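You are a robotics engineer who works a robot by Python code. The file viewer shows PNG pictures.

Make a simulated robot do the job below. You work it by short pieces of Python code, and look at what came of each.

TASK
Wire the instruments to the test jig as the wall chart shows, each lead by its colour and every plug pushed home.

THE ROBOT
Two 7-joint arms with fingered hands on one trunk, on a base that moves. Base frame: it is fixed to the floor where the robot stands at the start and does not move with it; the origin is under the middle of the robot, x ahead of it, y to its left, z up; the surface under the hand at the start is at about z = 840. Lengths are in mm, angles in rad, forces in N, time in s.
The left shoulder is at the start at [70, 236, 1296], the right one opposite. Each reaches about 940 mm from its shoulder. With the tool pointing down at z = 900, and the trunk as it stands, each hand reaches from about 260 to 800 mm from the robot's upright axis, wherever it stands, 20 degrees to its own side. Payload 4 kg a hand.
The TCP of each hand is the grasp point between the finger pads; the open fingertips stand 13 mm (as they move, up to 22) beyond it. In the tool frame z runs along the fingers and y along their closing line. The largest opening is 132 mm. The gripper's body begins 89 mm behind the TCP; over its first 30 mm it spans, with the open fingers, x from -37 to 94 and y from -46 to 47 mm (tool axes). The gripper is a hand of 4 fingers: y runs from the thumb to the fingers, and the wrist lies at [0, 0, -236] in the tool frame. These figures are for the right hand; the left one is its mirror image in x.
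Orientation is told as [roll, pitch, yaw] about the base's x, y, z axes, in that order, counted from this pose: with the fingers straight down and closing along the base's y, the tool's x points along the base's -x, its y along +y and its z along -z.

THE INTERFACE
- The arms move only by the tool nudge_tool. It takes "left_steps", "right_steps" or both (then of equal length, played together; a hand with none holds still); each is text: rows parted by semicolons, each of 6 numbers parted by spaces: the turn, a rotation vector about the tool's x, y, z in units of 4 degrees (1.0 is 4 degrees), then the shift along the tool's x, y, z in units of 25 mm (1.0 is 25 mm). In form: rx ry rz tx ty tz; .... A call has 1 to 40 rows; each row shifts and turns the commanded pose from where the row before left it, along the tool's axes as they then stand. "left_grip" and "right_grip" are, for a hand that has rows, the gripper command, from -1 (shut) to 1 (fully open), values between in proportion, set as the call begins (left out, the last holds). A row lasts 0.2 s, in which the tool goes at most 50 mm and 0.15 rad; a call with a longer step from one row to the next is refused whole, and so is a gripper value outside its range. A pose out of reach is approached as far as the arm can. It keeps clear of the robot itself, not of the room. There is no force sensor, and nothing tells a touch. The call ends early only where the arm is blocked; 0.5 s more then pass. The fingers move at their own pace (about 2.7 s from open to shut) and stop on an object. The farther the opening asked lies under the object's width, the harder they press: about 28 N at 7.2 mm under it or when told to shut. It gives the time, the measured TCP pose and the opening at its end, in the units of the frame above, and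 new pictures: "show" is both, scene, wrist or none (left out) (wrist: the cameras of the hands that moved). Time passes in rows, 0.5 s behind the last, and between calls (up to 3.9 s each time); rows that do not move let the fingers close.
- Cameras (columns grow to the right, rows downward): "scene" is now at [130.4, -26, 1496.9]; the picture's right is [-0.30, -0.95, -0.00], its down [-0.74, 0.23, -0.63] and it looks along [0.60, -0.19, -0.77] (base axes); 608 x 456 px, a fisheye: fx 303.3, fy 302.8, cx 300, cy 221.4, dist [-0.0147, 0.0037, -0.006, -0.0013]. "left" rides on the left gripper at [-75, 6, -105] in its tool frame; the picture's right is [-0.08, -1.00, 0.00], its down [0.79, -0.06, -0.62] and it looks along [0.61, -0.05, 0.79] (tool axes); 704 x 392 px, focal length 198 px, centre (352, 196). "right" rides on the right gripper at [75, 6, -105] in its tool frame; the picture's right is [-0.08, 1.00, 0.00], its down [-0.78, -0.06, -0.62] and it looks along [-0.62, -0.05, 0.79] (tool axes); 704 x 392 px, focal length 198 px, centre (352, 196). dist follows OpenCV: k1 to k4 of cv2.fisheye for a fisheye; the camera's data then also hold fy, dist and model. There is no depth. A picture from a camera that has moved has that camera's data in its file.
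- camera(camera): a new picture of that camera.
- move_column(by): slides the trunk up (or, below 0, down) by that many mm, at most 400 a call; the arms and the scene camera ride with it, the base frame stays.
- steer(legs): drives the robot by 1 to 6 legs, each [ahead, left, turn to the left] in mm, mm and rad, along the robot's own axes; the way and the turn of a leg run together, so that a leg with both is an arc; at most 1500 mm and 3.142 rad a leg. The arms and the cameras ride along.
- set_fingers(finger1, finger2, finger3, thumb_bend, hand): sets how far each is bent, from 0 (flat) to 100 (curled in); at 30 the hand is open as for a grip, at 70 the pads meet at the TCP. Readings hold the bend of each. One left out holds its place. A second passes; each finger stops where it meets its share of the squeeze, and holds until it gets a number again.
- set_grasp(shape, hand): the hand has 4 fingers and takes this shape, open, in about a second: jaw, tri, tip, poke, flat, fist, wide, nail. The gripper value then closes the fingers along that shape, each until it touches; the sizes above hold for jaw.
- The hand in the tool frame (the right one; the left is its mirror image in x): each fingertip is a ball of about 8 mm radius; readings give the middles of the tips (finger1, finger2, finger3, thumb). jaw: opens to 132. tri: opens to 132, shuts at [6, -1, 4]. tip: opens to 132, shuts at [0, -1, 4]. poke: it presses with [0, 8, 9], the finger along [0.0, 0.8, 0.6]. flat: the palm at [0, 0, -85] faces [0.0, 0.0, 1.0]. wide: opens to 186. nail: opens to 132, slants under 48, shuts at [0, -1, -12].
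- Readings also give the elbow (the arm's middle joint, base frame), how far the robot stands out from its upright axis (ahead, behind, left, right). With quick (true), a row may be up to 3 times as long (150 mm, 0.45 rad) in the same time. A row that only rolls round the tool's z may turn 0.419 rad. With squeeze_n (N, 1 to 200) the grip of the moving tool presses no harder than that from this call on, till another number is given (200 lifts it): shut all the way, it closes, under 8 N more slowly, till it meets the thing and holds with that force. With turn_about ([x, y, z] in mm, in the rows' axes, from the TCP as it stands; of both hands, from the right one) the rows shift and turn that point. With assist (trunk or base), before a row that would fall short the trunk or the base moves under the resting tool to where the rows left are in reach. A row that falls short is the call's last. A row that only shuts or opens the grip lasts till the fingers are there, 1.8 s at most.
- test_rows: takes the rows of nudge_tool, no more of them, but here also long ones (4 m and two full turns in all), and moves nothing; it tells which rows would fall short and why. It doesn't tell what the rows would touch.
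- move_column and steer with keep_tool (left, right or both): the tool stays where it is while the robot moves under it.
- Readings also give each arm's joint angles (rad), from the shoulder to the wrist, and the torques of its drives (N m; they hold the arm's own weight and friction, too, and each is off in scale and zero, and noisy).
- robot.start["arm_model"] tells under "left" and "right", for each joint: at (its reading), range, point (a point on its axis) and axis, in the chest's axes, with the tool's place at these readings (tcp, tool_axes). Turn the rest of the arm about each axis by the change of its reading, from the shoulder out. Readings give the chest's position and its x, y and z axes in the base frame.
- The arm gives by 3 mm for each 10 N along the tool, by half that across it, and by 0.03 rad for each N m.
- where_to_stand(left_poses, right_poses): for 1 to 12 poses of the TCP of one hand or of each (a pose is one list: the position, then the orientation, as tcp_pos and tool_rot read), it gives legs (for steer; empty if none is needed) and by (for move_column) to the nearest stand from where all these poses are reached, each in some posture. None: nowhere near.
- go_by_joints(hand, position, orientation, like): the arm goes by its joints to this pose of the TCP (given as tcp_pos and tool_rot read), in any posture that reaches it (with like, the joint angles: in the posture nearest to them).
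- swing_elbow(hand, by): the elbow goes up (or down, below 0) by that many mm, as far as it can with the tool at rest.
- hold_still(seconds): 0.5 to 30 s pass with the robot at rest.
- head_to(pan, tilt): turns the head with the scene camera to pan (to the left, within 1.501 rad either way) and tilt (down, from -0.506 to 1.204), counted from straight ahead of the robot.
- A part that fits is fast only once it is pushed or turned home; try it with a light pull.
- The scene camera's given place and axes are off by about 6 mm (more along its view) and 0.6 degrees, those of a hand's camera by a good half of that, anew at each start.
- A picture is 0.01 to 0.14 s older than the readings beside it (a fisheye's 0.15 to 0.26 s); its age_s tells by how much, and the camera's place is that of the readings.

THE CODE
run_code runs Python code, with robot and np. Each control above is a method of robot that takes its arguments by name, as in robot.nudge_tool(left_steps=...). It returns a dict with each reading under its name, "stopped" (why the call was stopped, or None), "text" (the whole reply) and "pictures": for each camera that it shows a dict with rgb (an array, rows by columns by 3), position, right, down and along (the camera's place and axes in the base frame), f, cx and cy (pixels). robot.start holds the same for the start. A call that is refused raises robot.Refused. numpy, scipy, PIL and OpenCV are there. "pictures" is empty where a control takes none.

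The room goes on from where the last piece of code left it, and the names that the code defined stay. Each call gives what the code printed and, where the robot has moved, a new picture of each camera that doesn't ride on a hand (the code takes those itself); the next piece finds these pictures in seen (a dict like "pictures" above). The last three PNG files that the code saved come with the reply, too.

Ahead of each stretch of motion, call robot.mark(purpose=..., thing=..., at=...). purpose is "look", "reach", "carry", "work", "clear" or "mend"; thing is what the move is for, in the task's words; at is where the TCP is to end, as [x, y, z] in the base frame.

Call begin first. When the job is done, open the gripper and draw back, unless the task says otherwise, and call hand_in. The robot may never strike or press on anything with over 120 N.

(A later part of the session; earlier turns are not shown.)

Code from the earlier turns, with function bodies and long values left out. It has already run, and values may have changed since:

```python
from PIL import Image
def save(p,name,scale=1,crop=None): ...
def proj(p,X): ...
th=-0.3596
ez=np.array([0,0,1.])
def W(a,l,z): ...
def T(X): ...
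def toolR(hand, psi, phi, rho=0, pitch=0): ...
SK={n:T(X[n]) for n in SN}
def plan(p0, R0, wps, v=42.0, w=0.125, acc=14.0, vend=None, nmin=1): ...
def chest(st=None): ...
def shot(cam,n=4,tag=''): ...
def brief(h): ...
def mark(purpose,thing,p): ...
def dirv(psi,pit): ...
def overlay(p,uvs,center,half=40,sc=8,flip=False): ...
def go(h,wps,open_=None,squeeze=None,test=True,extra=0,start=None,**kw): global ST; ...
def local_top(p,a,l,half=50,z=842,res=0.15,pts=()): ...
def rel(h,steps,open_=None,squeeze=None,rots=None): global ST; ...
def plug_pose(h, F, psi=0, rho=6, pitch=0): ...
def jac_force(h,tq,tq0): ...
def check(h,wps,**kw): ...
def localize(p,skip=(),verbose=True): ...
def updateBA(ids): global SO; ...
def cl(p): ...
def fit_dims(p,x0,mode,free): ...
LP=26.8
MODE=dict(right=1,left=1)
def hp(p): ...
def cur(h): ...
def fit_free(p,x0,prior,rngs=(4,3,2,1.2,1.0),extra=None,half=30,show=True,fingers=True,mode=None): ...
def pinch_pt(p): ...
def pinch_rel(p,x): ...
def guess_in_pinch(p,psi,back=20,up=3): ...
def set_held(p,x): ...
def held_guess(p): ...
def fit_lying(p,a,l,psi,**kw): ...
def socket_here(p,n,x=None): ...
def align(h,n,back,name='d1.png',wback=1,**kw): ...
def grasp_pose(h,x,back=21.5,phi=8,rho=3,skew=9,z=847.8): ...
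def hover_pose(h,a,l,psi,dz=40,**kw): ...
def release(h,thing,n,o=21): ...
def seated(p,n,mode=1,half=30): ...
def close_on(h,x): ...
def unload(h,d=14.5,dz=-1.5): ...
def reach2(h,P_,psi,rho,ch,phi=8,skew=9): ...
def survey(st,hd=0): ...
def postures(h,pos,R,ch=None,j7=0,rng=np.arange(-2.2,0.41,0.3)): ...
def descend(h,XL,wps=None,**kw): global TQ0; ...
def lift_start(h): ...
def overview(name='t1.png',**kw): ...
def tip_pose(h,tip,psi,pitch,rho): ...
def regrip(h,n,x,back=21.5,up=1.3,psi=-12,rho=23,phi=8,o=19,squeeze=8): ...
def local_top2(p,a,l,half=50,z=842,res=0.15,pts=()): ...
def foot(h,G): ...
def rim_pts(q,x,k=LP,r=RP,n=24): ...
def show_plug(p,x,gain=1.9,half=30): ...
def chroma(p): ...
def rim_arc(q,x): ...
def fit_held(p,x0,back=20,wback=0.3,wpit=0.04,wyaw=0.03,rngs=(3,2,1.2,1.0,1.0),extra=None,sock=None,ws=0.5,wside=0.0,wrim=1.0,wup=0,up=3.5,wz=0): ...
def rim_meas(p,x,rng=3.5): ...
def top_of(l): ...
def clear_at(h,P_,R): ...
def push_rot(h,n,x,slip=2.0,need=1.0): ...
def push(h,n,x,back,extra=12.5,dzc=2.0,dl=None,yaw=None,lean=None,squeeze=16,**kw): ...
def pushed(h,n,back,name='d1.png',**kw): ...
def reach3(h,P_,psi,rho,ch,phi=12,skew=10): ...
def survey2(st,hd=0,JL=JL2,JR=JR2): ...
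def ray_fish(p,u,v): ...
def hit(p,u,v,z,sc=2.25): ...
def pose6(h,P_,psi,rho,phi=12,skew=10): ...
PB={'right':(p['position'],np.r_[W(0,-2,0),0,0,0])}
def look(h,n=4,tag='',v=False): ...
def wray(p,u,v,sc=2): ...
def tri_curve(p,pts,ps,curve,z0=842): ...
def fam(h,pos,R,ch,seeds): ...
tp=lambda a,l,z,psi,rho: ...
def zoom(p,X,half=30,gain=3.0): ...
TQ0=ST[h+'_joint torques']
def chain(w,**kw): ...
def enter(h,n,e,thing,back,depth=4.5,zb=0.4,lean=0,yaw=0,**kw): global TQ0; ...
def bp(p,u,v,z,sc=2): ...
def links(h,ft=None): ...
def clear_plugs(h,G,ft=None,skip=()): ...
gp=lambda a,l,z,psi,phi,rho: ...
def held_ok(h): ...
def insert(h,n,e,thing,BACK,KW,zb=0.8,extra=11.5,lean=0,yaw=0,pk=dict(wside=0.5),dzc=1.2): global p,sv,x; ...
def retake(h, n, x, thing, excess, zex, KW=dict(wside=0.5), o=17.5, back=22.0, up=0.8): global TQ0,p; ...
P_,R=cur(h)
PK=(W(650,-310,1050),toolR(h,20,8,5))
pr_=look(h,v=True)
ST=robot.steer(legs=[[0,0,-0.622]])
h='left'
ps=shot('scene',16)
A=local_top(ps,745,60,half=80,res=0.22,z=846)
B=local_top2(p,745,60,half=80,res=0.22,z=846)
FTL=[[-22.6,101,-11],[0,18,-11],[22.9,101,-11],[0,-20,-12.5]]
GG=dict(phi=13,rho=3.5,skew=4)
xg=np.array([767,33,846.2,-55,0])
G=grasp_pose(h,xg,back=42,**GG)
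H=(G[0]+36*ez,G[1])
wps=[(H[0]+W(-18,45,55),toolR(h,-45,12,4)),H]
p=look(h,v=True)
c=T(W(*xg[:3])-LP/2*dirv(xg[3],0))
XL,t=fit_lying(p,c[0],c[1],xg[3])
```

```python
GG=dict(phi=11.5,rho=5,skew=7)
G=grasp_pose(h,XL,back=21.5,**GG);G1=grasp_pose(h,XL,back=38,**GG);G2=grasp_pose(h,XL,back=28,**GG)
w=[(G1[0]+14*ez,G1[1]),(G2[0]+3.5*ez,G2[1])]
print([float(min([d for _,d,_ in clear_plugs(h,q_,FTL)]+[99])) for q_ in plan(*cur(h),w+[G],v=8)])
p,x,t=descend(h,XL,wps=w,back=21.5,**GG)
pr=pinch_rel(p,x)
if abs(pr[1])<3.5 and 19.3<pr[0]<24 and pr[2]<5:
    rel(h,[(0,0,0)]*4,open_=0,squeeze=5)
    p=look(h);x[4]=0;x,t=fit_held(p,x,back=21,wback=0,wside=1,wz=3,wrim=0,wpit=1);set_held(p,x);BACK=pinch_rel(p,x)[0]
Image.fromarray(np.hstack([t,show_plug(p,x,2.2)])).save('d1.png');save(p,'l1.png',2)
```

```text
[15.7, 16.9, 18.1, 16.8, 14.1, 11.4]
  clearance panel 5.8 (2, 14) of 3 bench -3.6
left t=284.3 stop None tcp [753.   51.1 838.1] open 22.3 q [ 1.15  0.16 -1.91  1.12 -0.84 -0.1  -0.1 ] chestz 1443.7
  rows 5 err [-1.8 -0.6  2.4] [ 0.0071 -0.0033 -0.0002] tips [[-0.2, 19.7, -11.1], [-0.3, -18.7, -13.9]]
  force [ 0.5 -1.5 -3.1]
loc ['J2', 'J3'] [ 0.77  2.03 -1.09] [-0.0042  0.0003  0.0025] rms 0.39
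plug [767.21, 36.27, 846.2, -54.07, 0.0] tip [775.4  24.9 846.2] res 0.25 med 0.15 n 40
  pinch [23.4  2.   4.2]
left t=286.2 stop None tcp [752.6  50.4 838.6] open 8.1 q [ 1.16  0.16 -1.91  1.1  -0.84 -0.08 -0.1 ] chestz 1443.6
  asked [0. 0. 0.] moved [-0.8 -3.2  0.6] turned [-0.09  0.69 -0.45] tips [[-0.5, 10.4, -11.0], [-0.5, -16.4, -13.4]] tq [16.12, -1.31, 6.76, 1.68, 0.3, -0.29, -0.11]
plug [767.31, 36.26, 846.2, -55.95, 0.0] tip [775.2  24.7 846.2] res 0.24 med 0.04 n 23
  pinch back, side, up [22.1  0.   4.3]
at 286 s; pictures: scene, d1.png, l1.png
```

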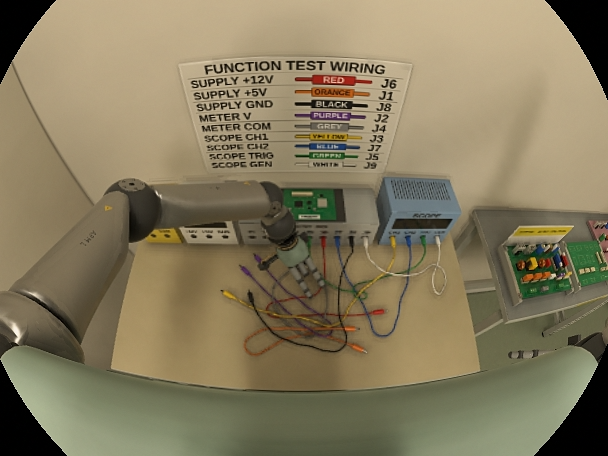

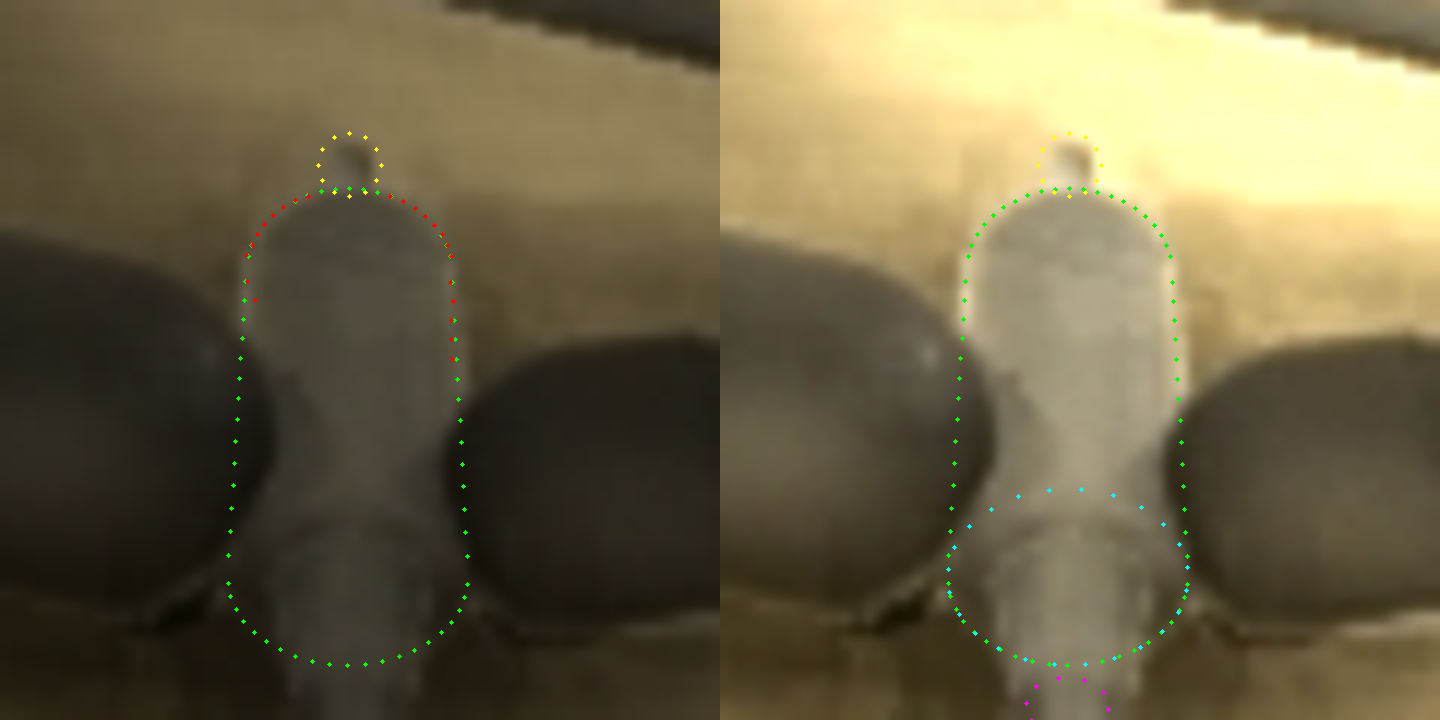

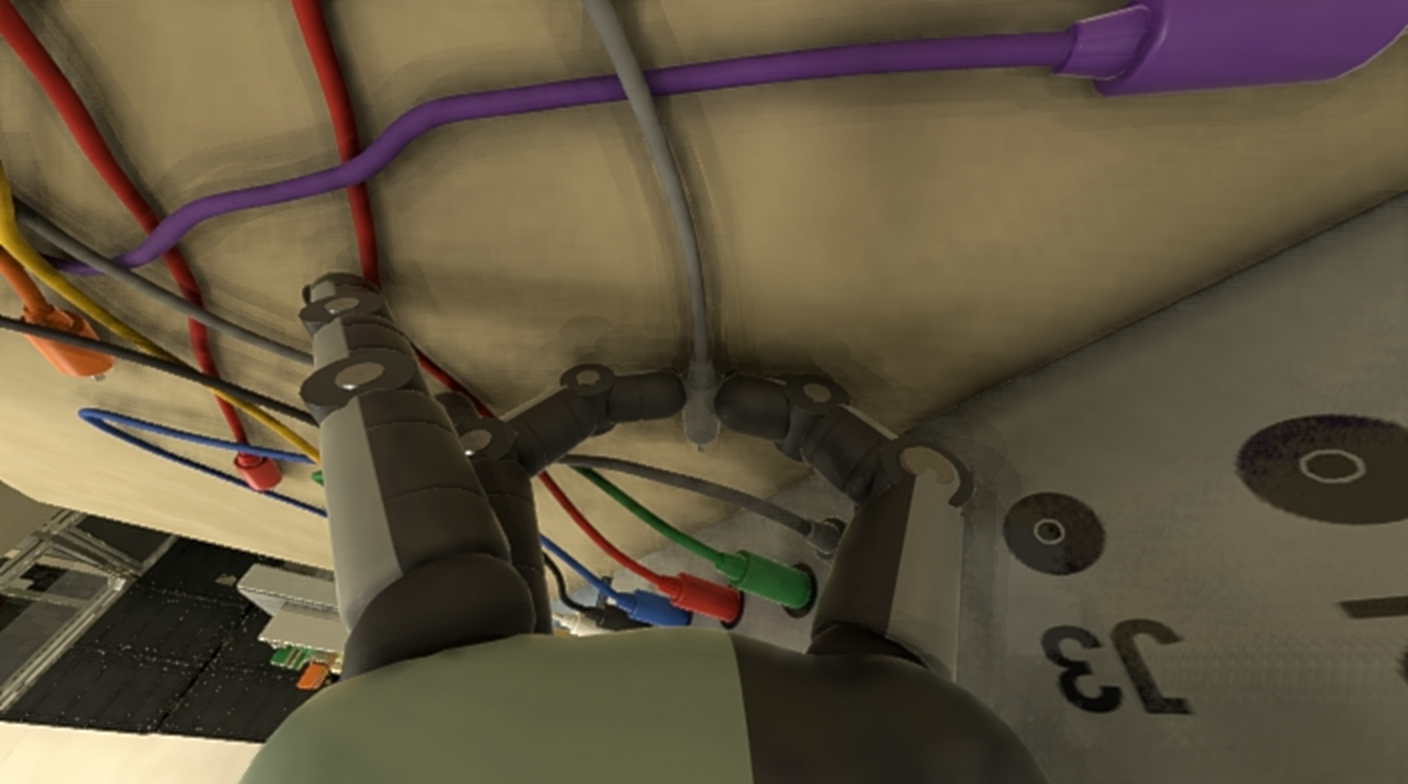

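```python
n='COM';s=SK[n];P_,R=cur(h)
PRE=plug_pose(h,(s[0]-23,s[1],s[2]),psi=-3,rho=12,pitch=1)
wps=[(P_+W(-9,12,14),R),plug_pose(h,(735,100,895),psi=-35,rho=9),plug_pose(h,(722,240,912),psi=25,rho=10),plug_pose(h,(728,420,912),psi=48,rho=11),plug_pose(h,(752,497,905),psi=32,rho=12),plug_pose(h,(786,467,890),psi=1,rho=12),PRE]
check(h,wps);print([(round(float(a),1),i) for a,i in clear_at(h,PRE[0]+W(25,0,0),PRE[1])[:4]],min(float(min([d for _,d,_ in clear_plugs(h,q_)]+[99])) for q_ in plan(P_,R,wps,v=10)))
mark('carry','grey plug to COM',PRE[0])
go(h,wps,v=36,w=0.135,acc=9,start=lift_start(h),squeeze=8)
LUM=0.5;KW=dict(wrim=0,wback=0.7,wside=0.7,wup=0.2,up=4.5,wpit=0.05)
p,x,sv,e=align(h,n,BACK,name='d0.png',**KW);save(p,'l1.png',2);ps=overview()
```

```text
clearance panel 8.6 (25, 17) of 26 bench 7.4
[(-0.1, 2), (0.7, 10), (2.5, 9), (3.1, 7)] 11.0
left t=292.6 stop None tcp [780.  452.2 878.1] open 6.9 q [ 1.07  0.98 -1.69  1.27 -0.73  0.06  0.16] chestz 1445.3
  rows 27 err [-1.1 -3.7  1.9] [ 0.0094 -0.0043  0.0009] tips [[-0.5, 10.4, -11.0], [0.3, -15.7, -13.4]]
loc ['COM', 'J1', 'J2', 'J3'] [ 1.34  1.51 -0.61] [-0.0058 -0.0007 -0.0045] rms 1.34
plug [802.05, 455.67, 886.58, 1.26, 7.63] tip [815.9 456.  888.4] res 0.48 med 0.17 n 36
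  pinch back, side, up [21.7  0.   5.9]
socket COM offset from map [-0.04 -0.16] n 24
tip - socket [-8.83 -1.88  4.56] [17.0, 74.0, 11.0, 56.0]
at 293 s; pictures: scene, d0.png, l1.png, t1.png
```

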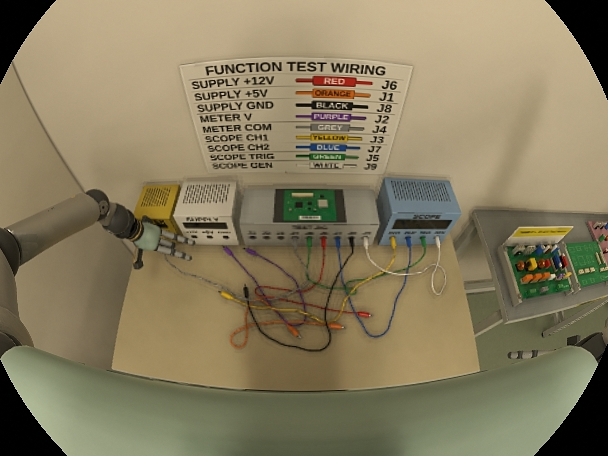

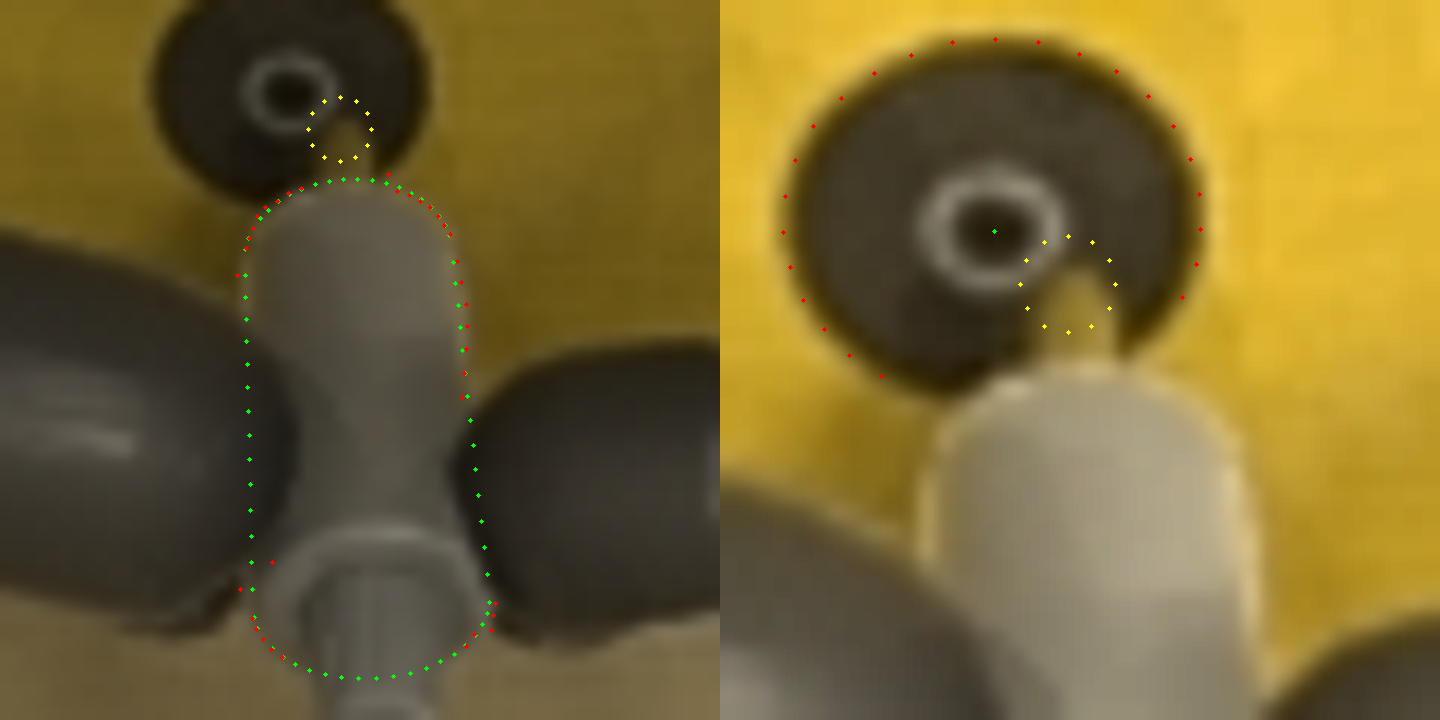

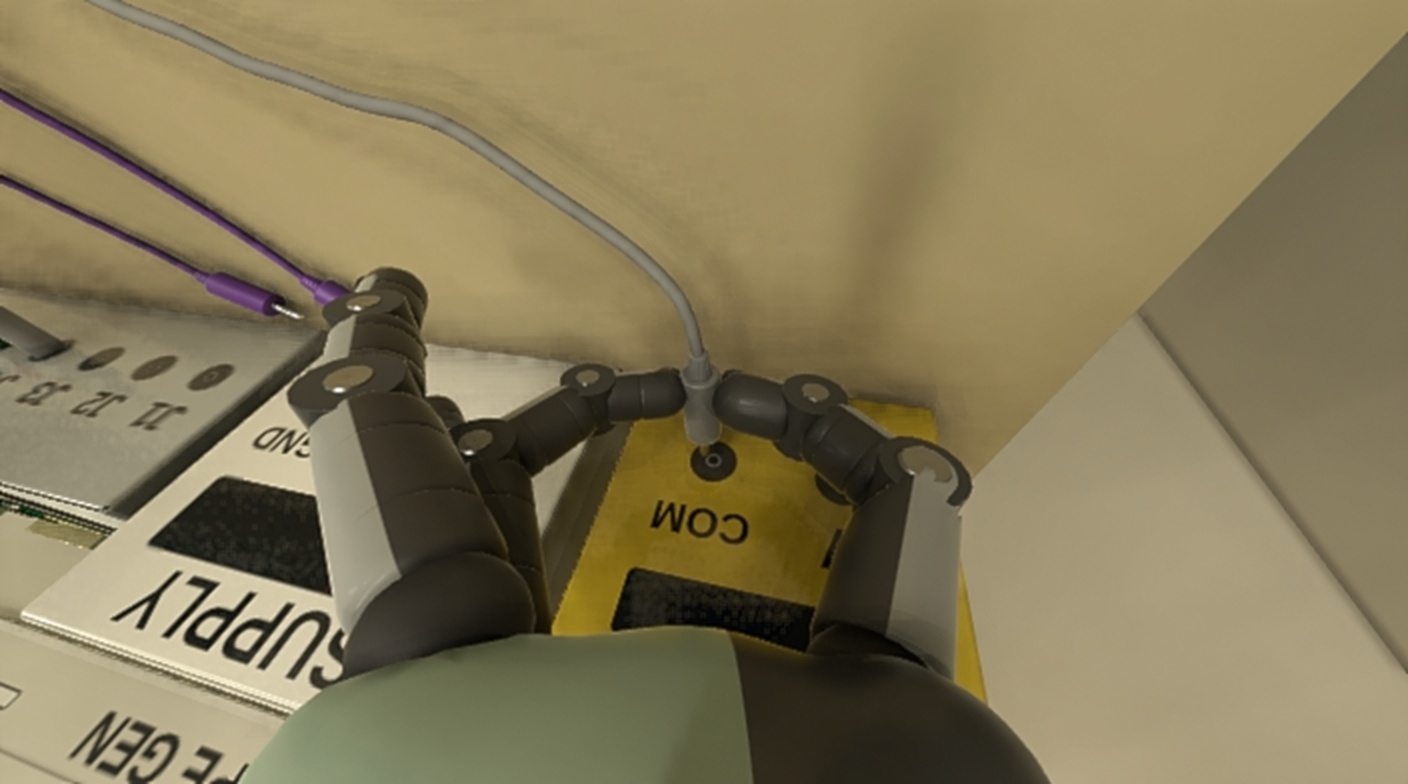

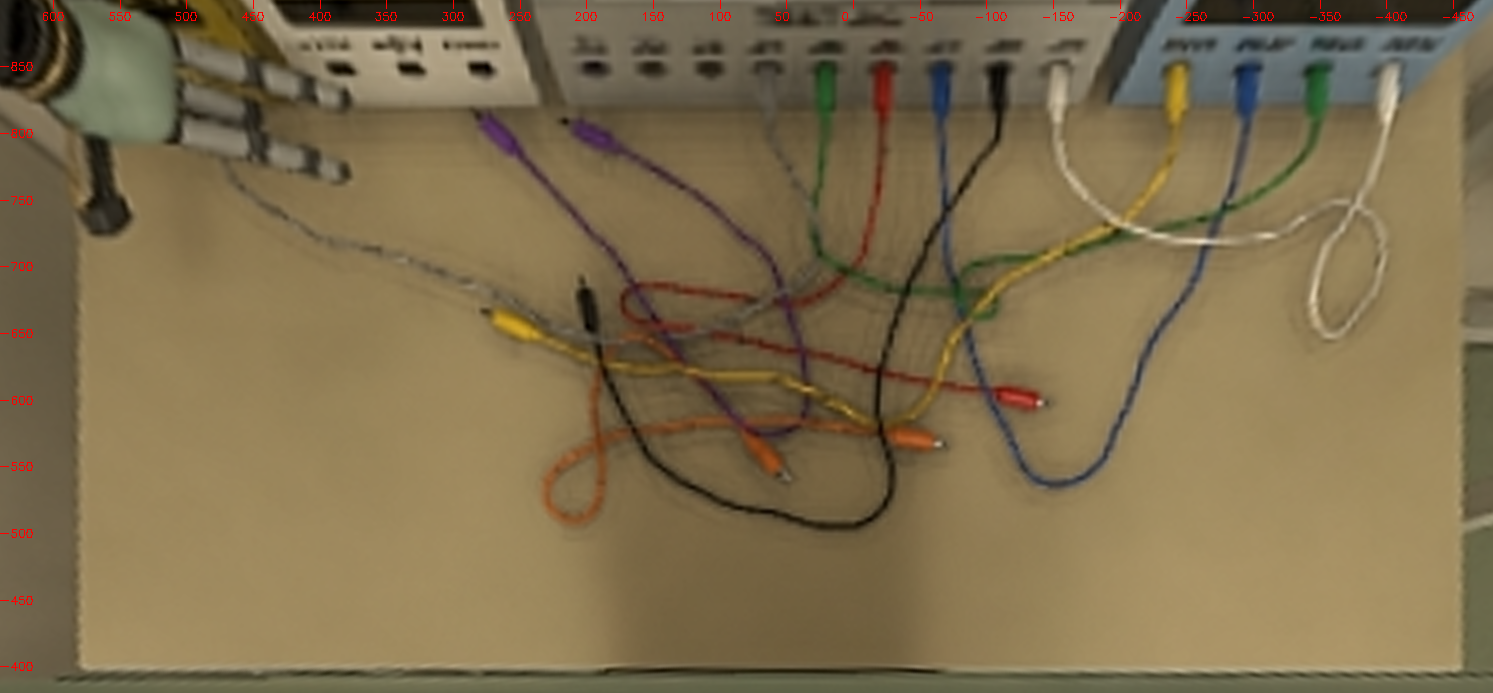

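```python
def push(h,n,x,back,extra=12.0,dzc=2.0,dl=None,yaw=0,lean=0,squeeze=18,pre=1,step=3.0,**kw):
    gap=SK[n][0]-x[0];tot=gap+extra;push_rot(h,n,x);pit=np.clip(x[4],-2,8)
    dz=dzc+22*np.sin(np.radians(pit))*0.9;dl=22*np.sin(np.radians(np.clip(x[3],-7,7)))*0.7 if dl is None else dl
    k=int(np.ceil((tot-1)/step))
    rel(h,[(0,0,0)]*pre+[(1,dl/2,dz*0.4)]+[((tot-1)/k,dl/2/k,dz*0.6/k) for i in range(k)],squeeze=squeeze)
    f=jac_force(h,ST[h+'_joint torques'],TQ0);print('  force',f[0],'torque',f[3])
    return pushed(h,n,back,**kw)
print(insert(h,n,e+[0,0,-0.3],'grey plug into COM',BACK,KW,yaw=-3,dzc=2.0,pk=dict(wside=0.3)))
```

```text
left t=293.6 stop None tcp [785.8 453.9 874.8] open 6.9 q [ 1.08  0.96 -1.7   1.22 -0.73  0.1   0.09] chestz 1445.3
  asked [ 5.1  3.7 -3.5] moved [ 4.2  2.3 -2.5] turned [ 0.23 -0.26 -2.65] tips [[-0.5, 10.4, -11.0], [0.3, -15.7, -13.4]] tq [15.54, 7.2, 8.63, 1.03, 0.75, -0.04, -0.07]
loc ['COM', 'J1', 'J2', 'J3'] [ 1.14  2.45 -1.7 ] [-0.0048  0.0002 -0.0059] rms 0.43
plug [807.94, 459.13, 883.46, 1.41, 12.46] tip [821.6 459.5 886.5] res 0.36 med 0.23 n 37
  pinch back, side, up [21.5 -0.1  6.7]
socket COM offset from map [-0.03 -0.21] n 23
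tip - socket [-3.14  1.6   2.65] [17.0, 74.0, 11.0, 56.0]
left t=296.1 stop None tcp [792.1 455.5 873.7] open 6.9 q [ 1.11  0.93 -1.75  1.18 -0.71  0.12  0.11] chestz 1445.8
  asked [ 7.6 -1.6 -1.8] moved [ 4.3 -1.7 -0.3] turned [0.27 0.12 0.32] tips [[-0.5, 10.4, -11.0], [0.3, -15.7, -13.4]] tq [17.32, 5.96, 9.38, -0.24, 1.5, -0.2, -0.11]
  force [ 5.1  0.1 -3. ]
loc ['COM', 'J1', 'J2', 'J3'] [ 2.32  1.51 -1.03] [-0.0042 -0.0007 -0.0053] rms 0.28
plug [814.52, 457.86, 881.9, 1.53, 12.07] tip [828.2 458.2 884.8] res 0.32 med 0.20 n 36
  pinch back, side, up [21.5 -0.3  7. ]
socket COM offset from map [-0.04 -0.21] n 22
tip - socket [3.45 0.38 1.  ] [17.0, 74.0, 11.0, 90.0]
  lean 1.0 yaw -0.0 clear [(np.float64(1.4), 10), (np.float64(5.4), 13), (np.float64(5.8), 2)]
left t=298.4 stop None tcp [805.1 457.3 875.4] open 5.6 q [ 1.12  0.89 -1.75  1.1  -0.74  0.16  0.09] chestz 1445.3
  asked [21.7  0.4  4.8] moved [11.6  1.6  2.5] turned [0.4  0.74 0.35] tips [[-0.5, 10.4, -11.0], [-0.5, -13.6, -12.6]] tq [25.38, 2.69, 15.46, -2.14, 6.08, -1.01, -0.2]
  force [21.6 -0.5 -5.4] torque [-0.85  2.79 -0.96]
loc ['COM', 'P12', 'GND', 'J1', 'J2', 'J3'] [ 0.99  0.78 -0.56] [-0.0051 -0.0004 -0.0043] rms 2.91
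socket COM offset from map [ 0.23 -0.15] n 10
plug [829.68, 458.55, 886.02, 5.52, 22.81] tip [842.5 459.8 891.5] res 0.59 med 0.23 n 30
  pinch back, side, up [22.9 -0.5 10.2]
GAP -4.9 [27.0, 74.0, 18.0, 90.0]
('pushed', np.float64(-4.925573399808059))
at 298 s; pictures: scene, d0.png, d1.png
```

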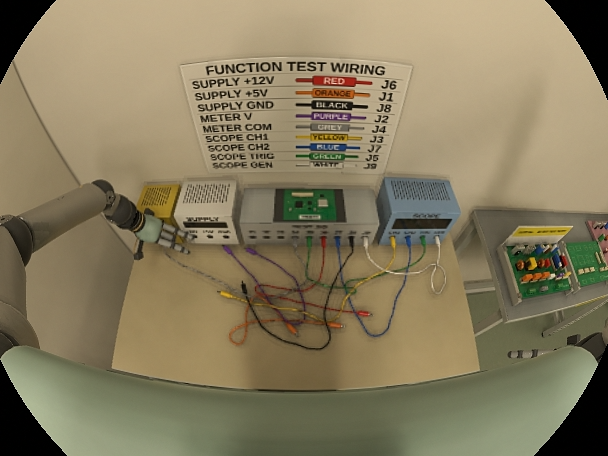

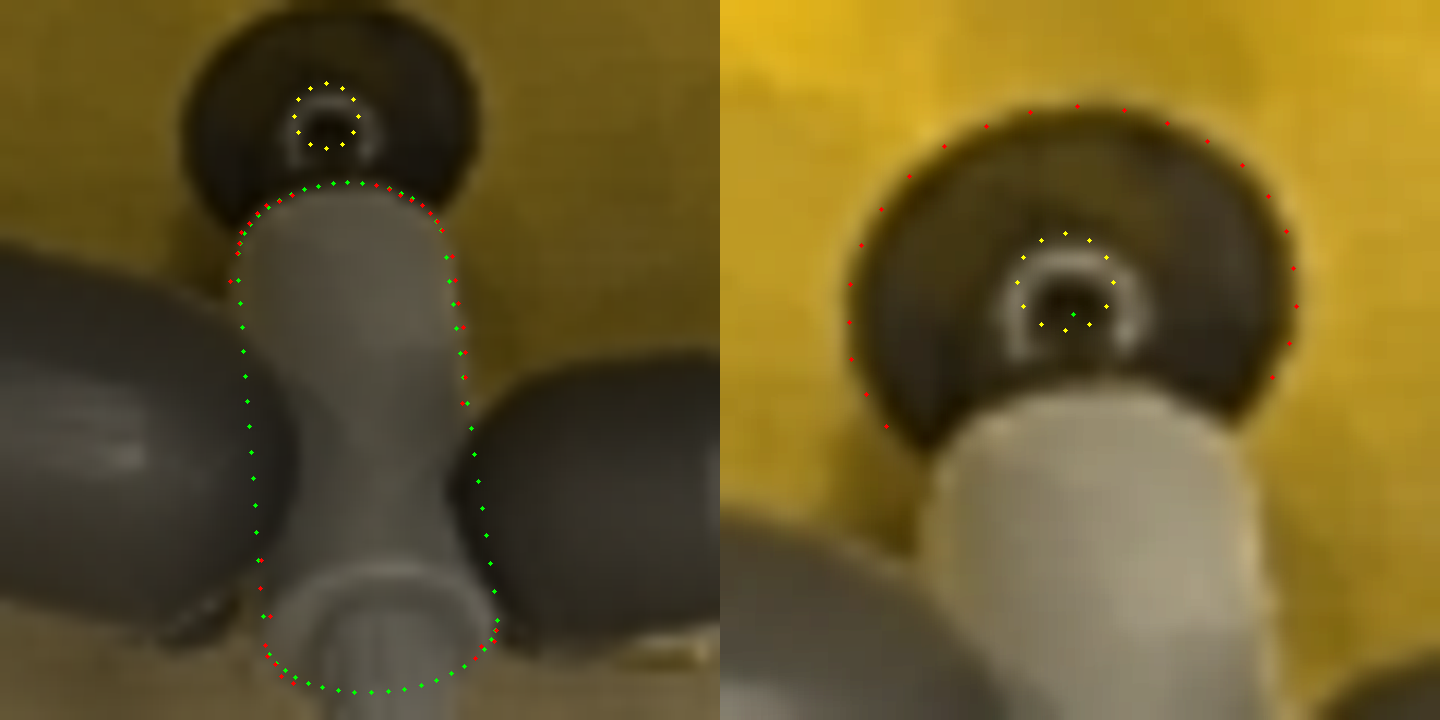

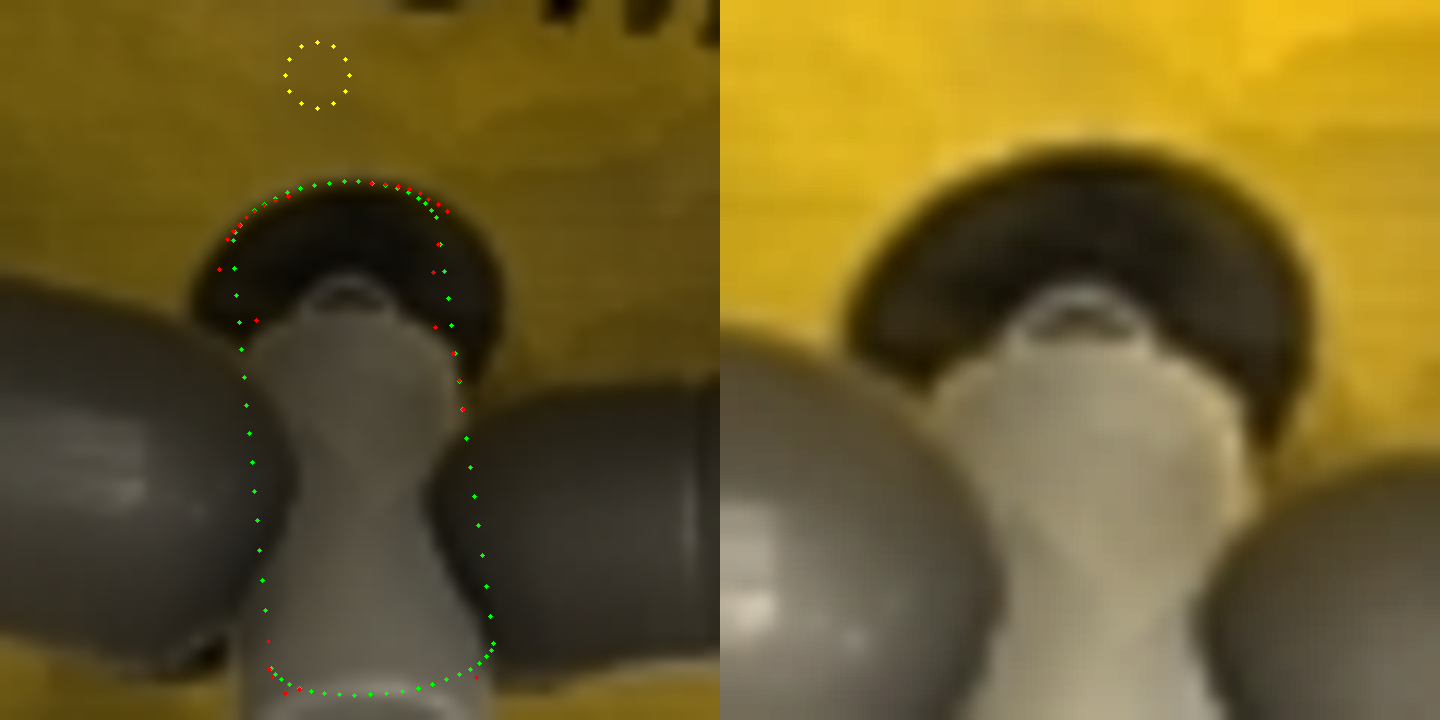

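```python
sv=socket_here(p,n,[817,458,883,0,7])[0]
x,t=fit_held(p,[817,458,883,1,7],back=12,wback=0.02,sock=sv,ws=1.5,wrim=0,wside=0.3);set_held(p,x)
Image.fromarray(np.hstack([t,show_plug(p,x,2.2)])).save('d1.png');save(p,'l1.png',2)
print([(round(float(a),1),i) for a,i in clear_at(h,*cur(h))[:4]])
```

```text
socket COM offset from map [ 0.02 -0.29] n 18
plug [819.9, 458.1, 882.95, -1.64, 10.86] tip [833.6 457.7 885.6] res 0.45 med 0.30 n 34
  pinch back, side, up [14.5  0.3  6. ]
[(-1.7, 10), (2.5, 2), (2.9, 9), (6.0, 14)]
at 298 s; pictures: d1.png, l1.png
```

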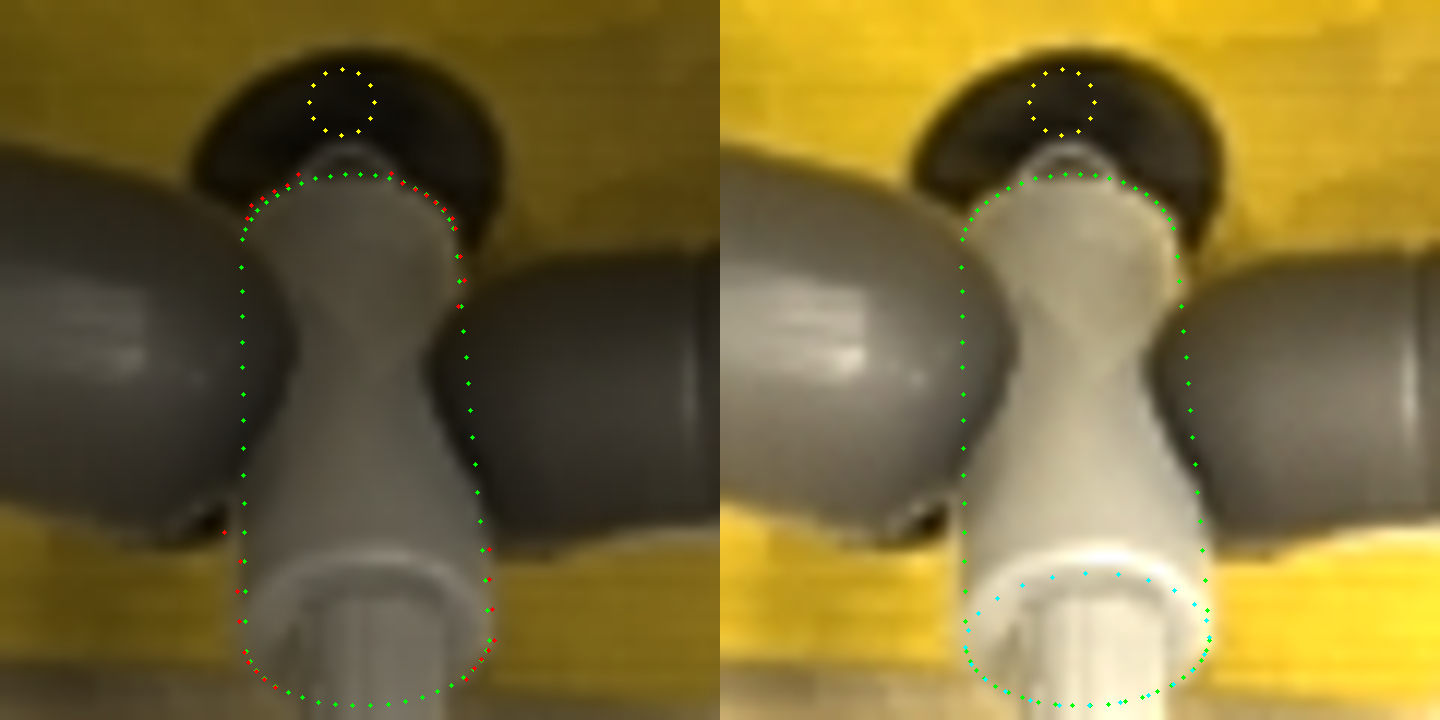

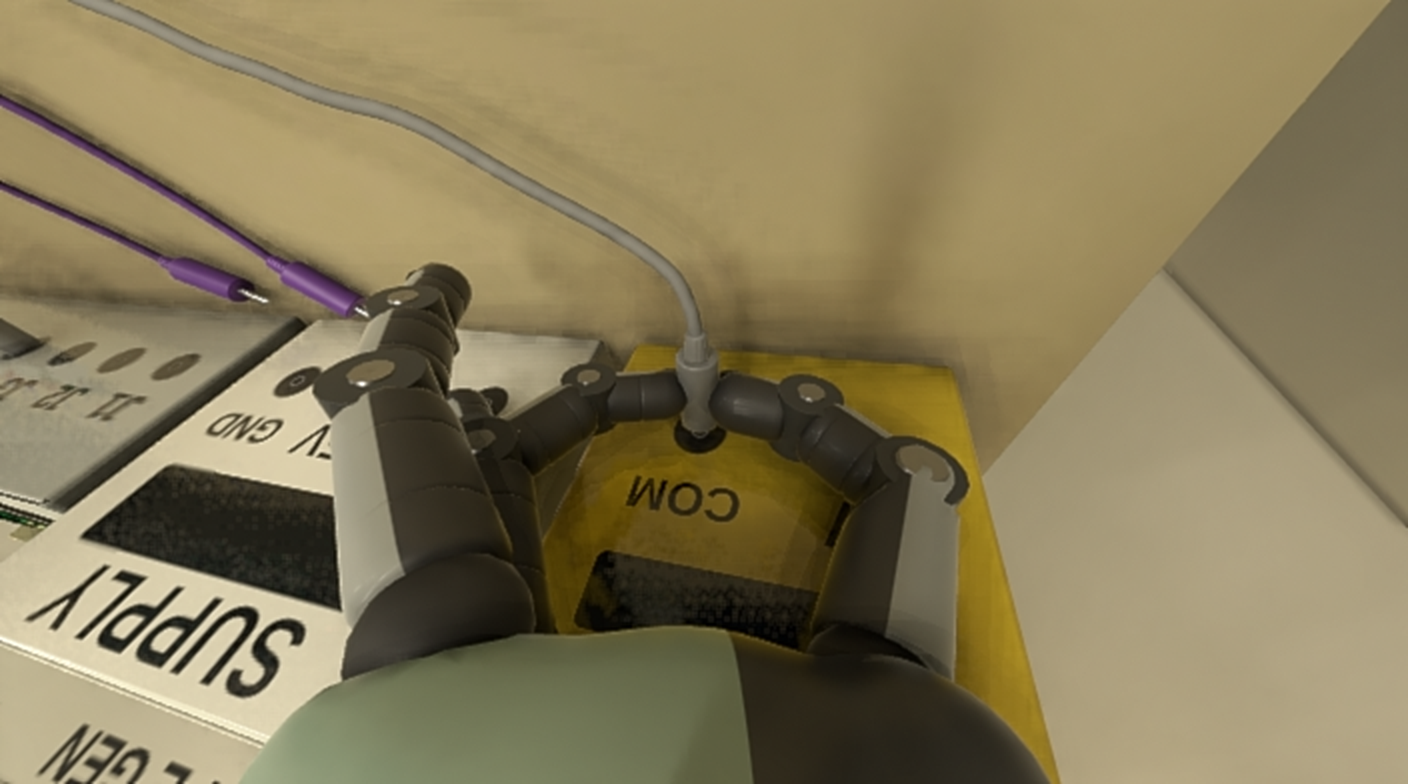

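```python
mark('mend','grey plug into COM',cur(h)[0]+W(-8,0,-3))
rel(h,[(-6,0,-0.6),(-7,0,-2.3),(-7.3,0,-2.8)],open_=17.5,rots=[(0,-0.5,0),(0,-1.5,0),(0,-1.5,0)])
LUM=0;p=look(h,v=True);sv=socket_here(p,n,x)[0];x,t=fit_held(p,[819,458,883.3,1,5],back=22,wback=0,sock=sv,ws=0.7,wrim=0)
Image.fromarray(np.hstack([t,show_plug(p,x,2.2)])).save('d1.png');print([(round(float(a),1),i) for a,i in clear_at(h,*cur(h))[:4]])
```

```text
left t=299.5 stop None tcp [795.2 456.5 872.3] open 16.8 q [ 1.08  0.97 -1.73  1.23 -0.64  0.08  0.09] chestz 1445.9
  asked [-20.3   0.   -5.7] moved [-10.8  -0.8  -2.7] turned [ 0.16 -4.25  0.19] tips [[-0.4, 15.9, -11.1], [0.0, -20.3, -12.9]] tq [15.02, 6.28, 8.8, 1.06, 0.91, 0.1, -0.13]
loc ['COM', 'GND', 'J1', 'J2', 'J3'] [ 0.99  1.36 -0.41] [-0.0044 -0.0005 -0.004 ] rms 1.78
socket COM offset from map [-0.06 -0.1 ] n 22
plug [818.27, 457.17, 884.17, 0.76, 4.02] tip [832.2 457.4 885.1] res 0.53 med 0.21 n 51
  pinch back, side, up [24.4 -3.1  1.2]
[(14.8, 13), (15.0, 2), (15.8, 10), (16.5, 14)]
at 299 s; pictures: scene, d1.png
```

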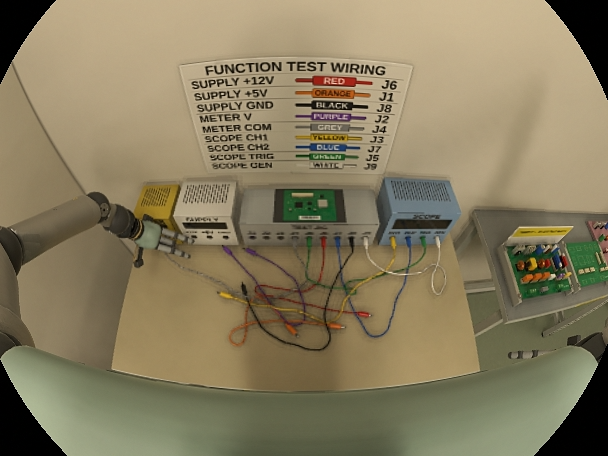

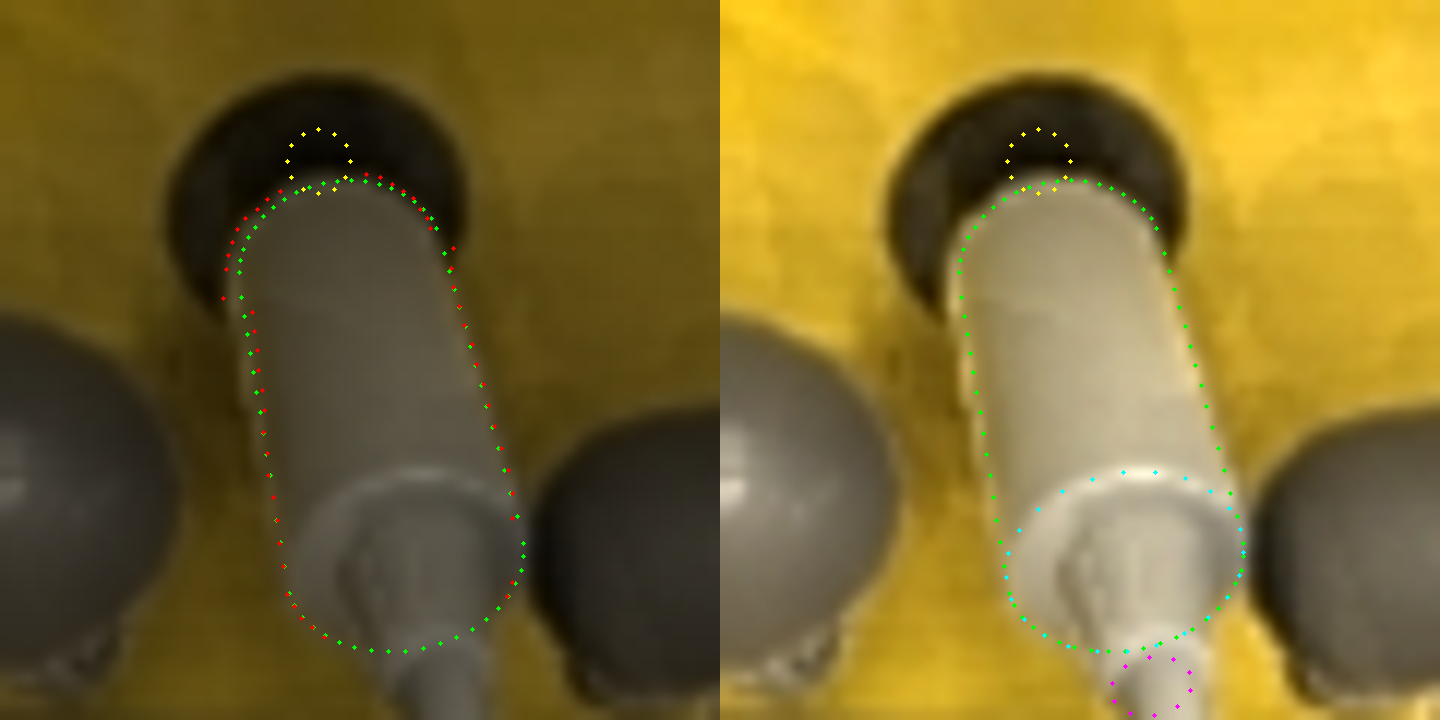

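```python
rel(h,[(2.8,-1.8,0)])
rel(h,[(0,0,0)]*2,open_=0,squeeze=14);TQ0=ST[h+'_joint torques']
LUM=0.5;p=look(h,v=True);sv=socket_here(p,n,x)[0];x,t=fit_held(p,x,back=22,wback=0.05,sock=sv,ws=0.7,wrim=0,wside=0.3,wpit=0.3);set_held(p,x);B=pinch_rel(p,x)[0]
Image.fromarray(np.hstack([t,show_plug(p,x,2.2)])).save('d0.png')
def pushed(h,n,back,name='d1.png',**kw):
    p=look(h,v=True);g=held_guess(p);sv,c,tg=socket_here(p,n,[min(g[0],SK[n][0]),*g[1:]])
    x,t=fit_held(p,[min(g[0],sv[0])-1.0,sv[1],sv[2],0,2],back=back-1.5,wback=0.05,sock=sv,ws=1.5,**dict(dict(wrim=0),**kw))
    print('GAP %.1f'%(sv[0]-x[0]),ST[h+'_bend']);set_held(p,x)
    t2=overlay(p,[],proj(cl(p),W(*sv)),20,18,True);t2=np.clip(t2.astype(float)*2.0,0,255).astype(np.uint8)
    Image.fromarray(np.hstack([t,t2])).save(name);return p,x
if held_ok(h) and 19<B<24.3:
    mark('work','grey plug into COM',cur(h)[0]+W(7,0,0))
    p,x=push(h,n,x,B,pre=0,step=3.5,dzc=1.8,wside=0.3,wpit=0.2)
```

```text
left t=300.2 stop None tcp [797.4 454.1 871.1] open 19.0 q [ 1.08  0.96 -1.72  1.23 -0.64  0.08  0.09] chestz 1445.9
  asked [ 2.8 -1.8  0. ] moved [ 0.8 -2.8 -1.1] turned [0.2  0.09 0.24] tips [[-0.9, 17.1, -10.4], [-0.6, -19.0, -12.8]] tq [15.11, 6.6, 8.65, 1.03, 0.8, 0.11, -0.07]
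left t=301.7 stop None tcp [797.6 454.5 871. ] open 9.5 q [ 1.08  0.96 -1.72  1.23 -0.64  0.08  0.1 ] chestz 1445.9
  asked [0. 0. 0.] moved [ 0.1  0.4 -0.1] turned [0.01 0.01 0.06] tips [[0.0, 11.5, -12.3], [0.2, -14.3, -14.6]] tq [14.81, 6.34, 8.68, 1.25, 0.68, 0.18, -0.11]
loc ['COM', 'GND', 'J1', 'J2', 'J3'] [1.13 1.24 0.87] [-0.0042 -0.0013 -0.0044] rms 1.60
socket COM offset from map [-0.06 -0.1 ] n 18
plug [819.41, 457.7, 884.24, 2.45, 4.09] tip [833.4 458.3 885.2] res 0.35 med 0.24 n 32
  pinch back, side, up [24.  -0.6  2.1]
  lean 0.0 yaw -0.0 clear [(np.float64(6.3), 2), (np.float64(6.5), 10), (np.float64(6.9), 13)]
left t=303.3 stop None tcp [806.5 456.1 872.3] open 8.4 q [ 1.08  0.93 -1.72  1.16 -0.66  0.11  0.08] chestz 1446.0
  asked [17.3  0.7  3.2] moved [ 7.8 -0.6 -0.2] turned [0.34 0.46 0.2 ] tips [[0.0, 11.5, -12.3], [-0.2, -12.6, -14.4]] tq [23.22, 4.17, 14.63, -1.37, 4.92, -0.7, -0.16]
  force [16.   0.6 -1.7] torque [-0.55  1.07 -0.46]
loc ['GND', 'J1', 'J2', 'J3'] [ 0.83  1.06 -0.39] [-0.0048 -0.0003 -0.0044] rms 1.29
socket COM offset from map [-1.46 -0.31] n 17
plug [826.1, 456.44, 883.96, 1.57, 3.27] tip [840.1 456.8 884.8] res 0.31 med 0.22 n 31
  pinch back, side, up [22.2 -0.4  1.5]
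GAP -1.3 [26.0, 73.0, 27.0, 90.0]
at 303 s; pictures: scene, d0.png, d1.png
```

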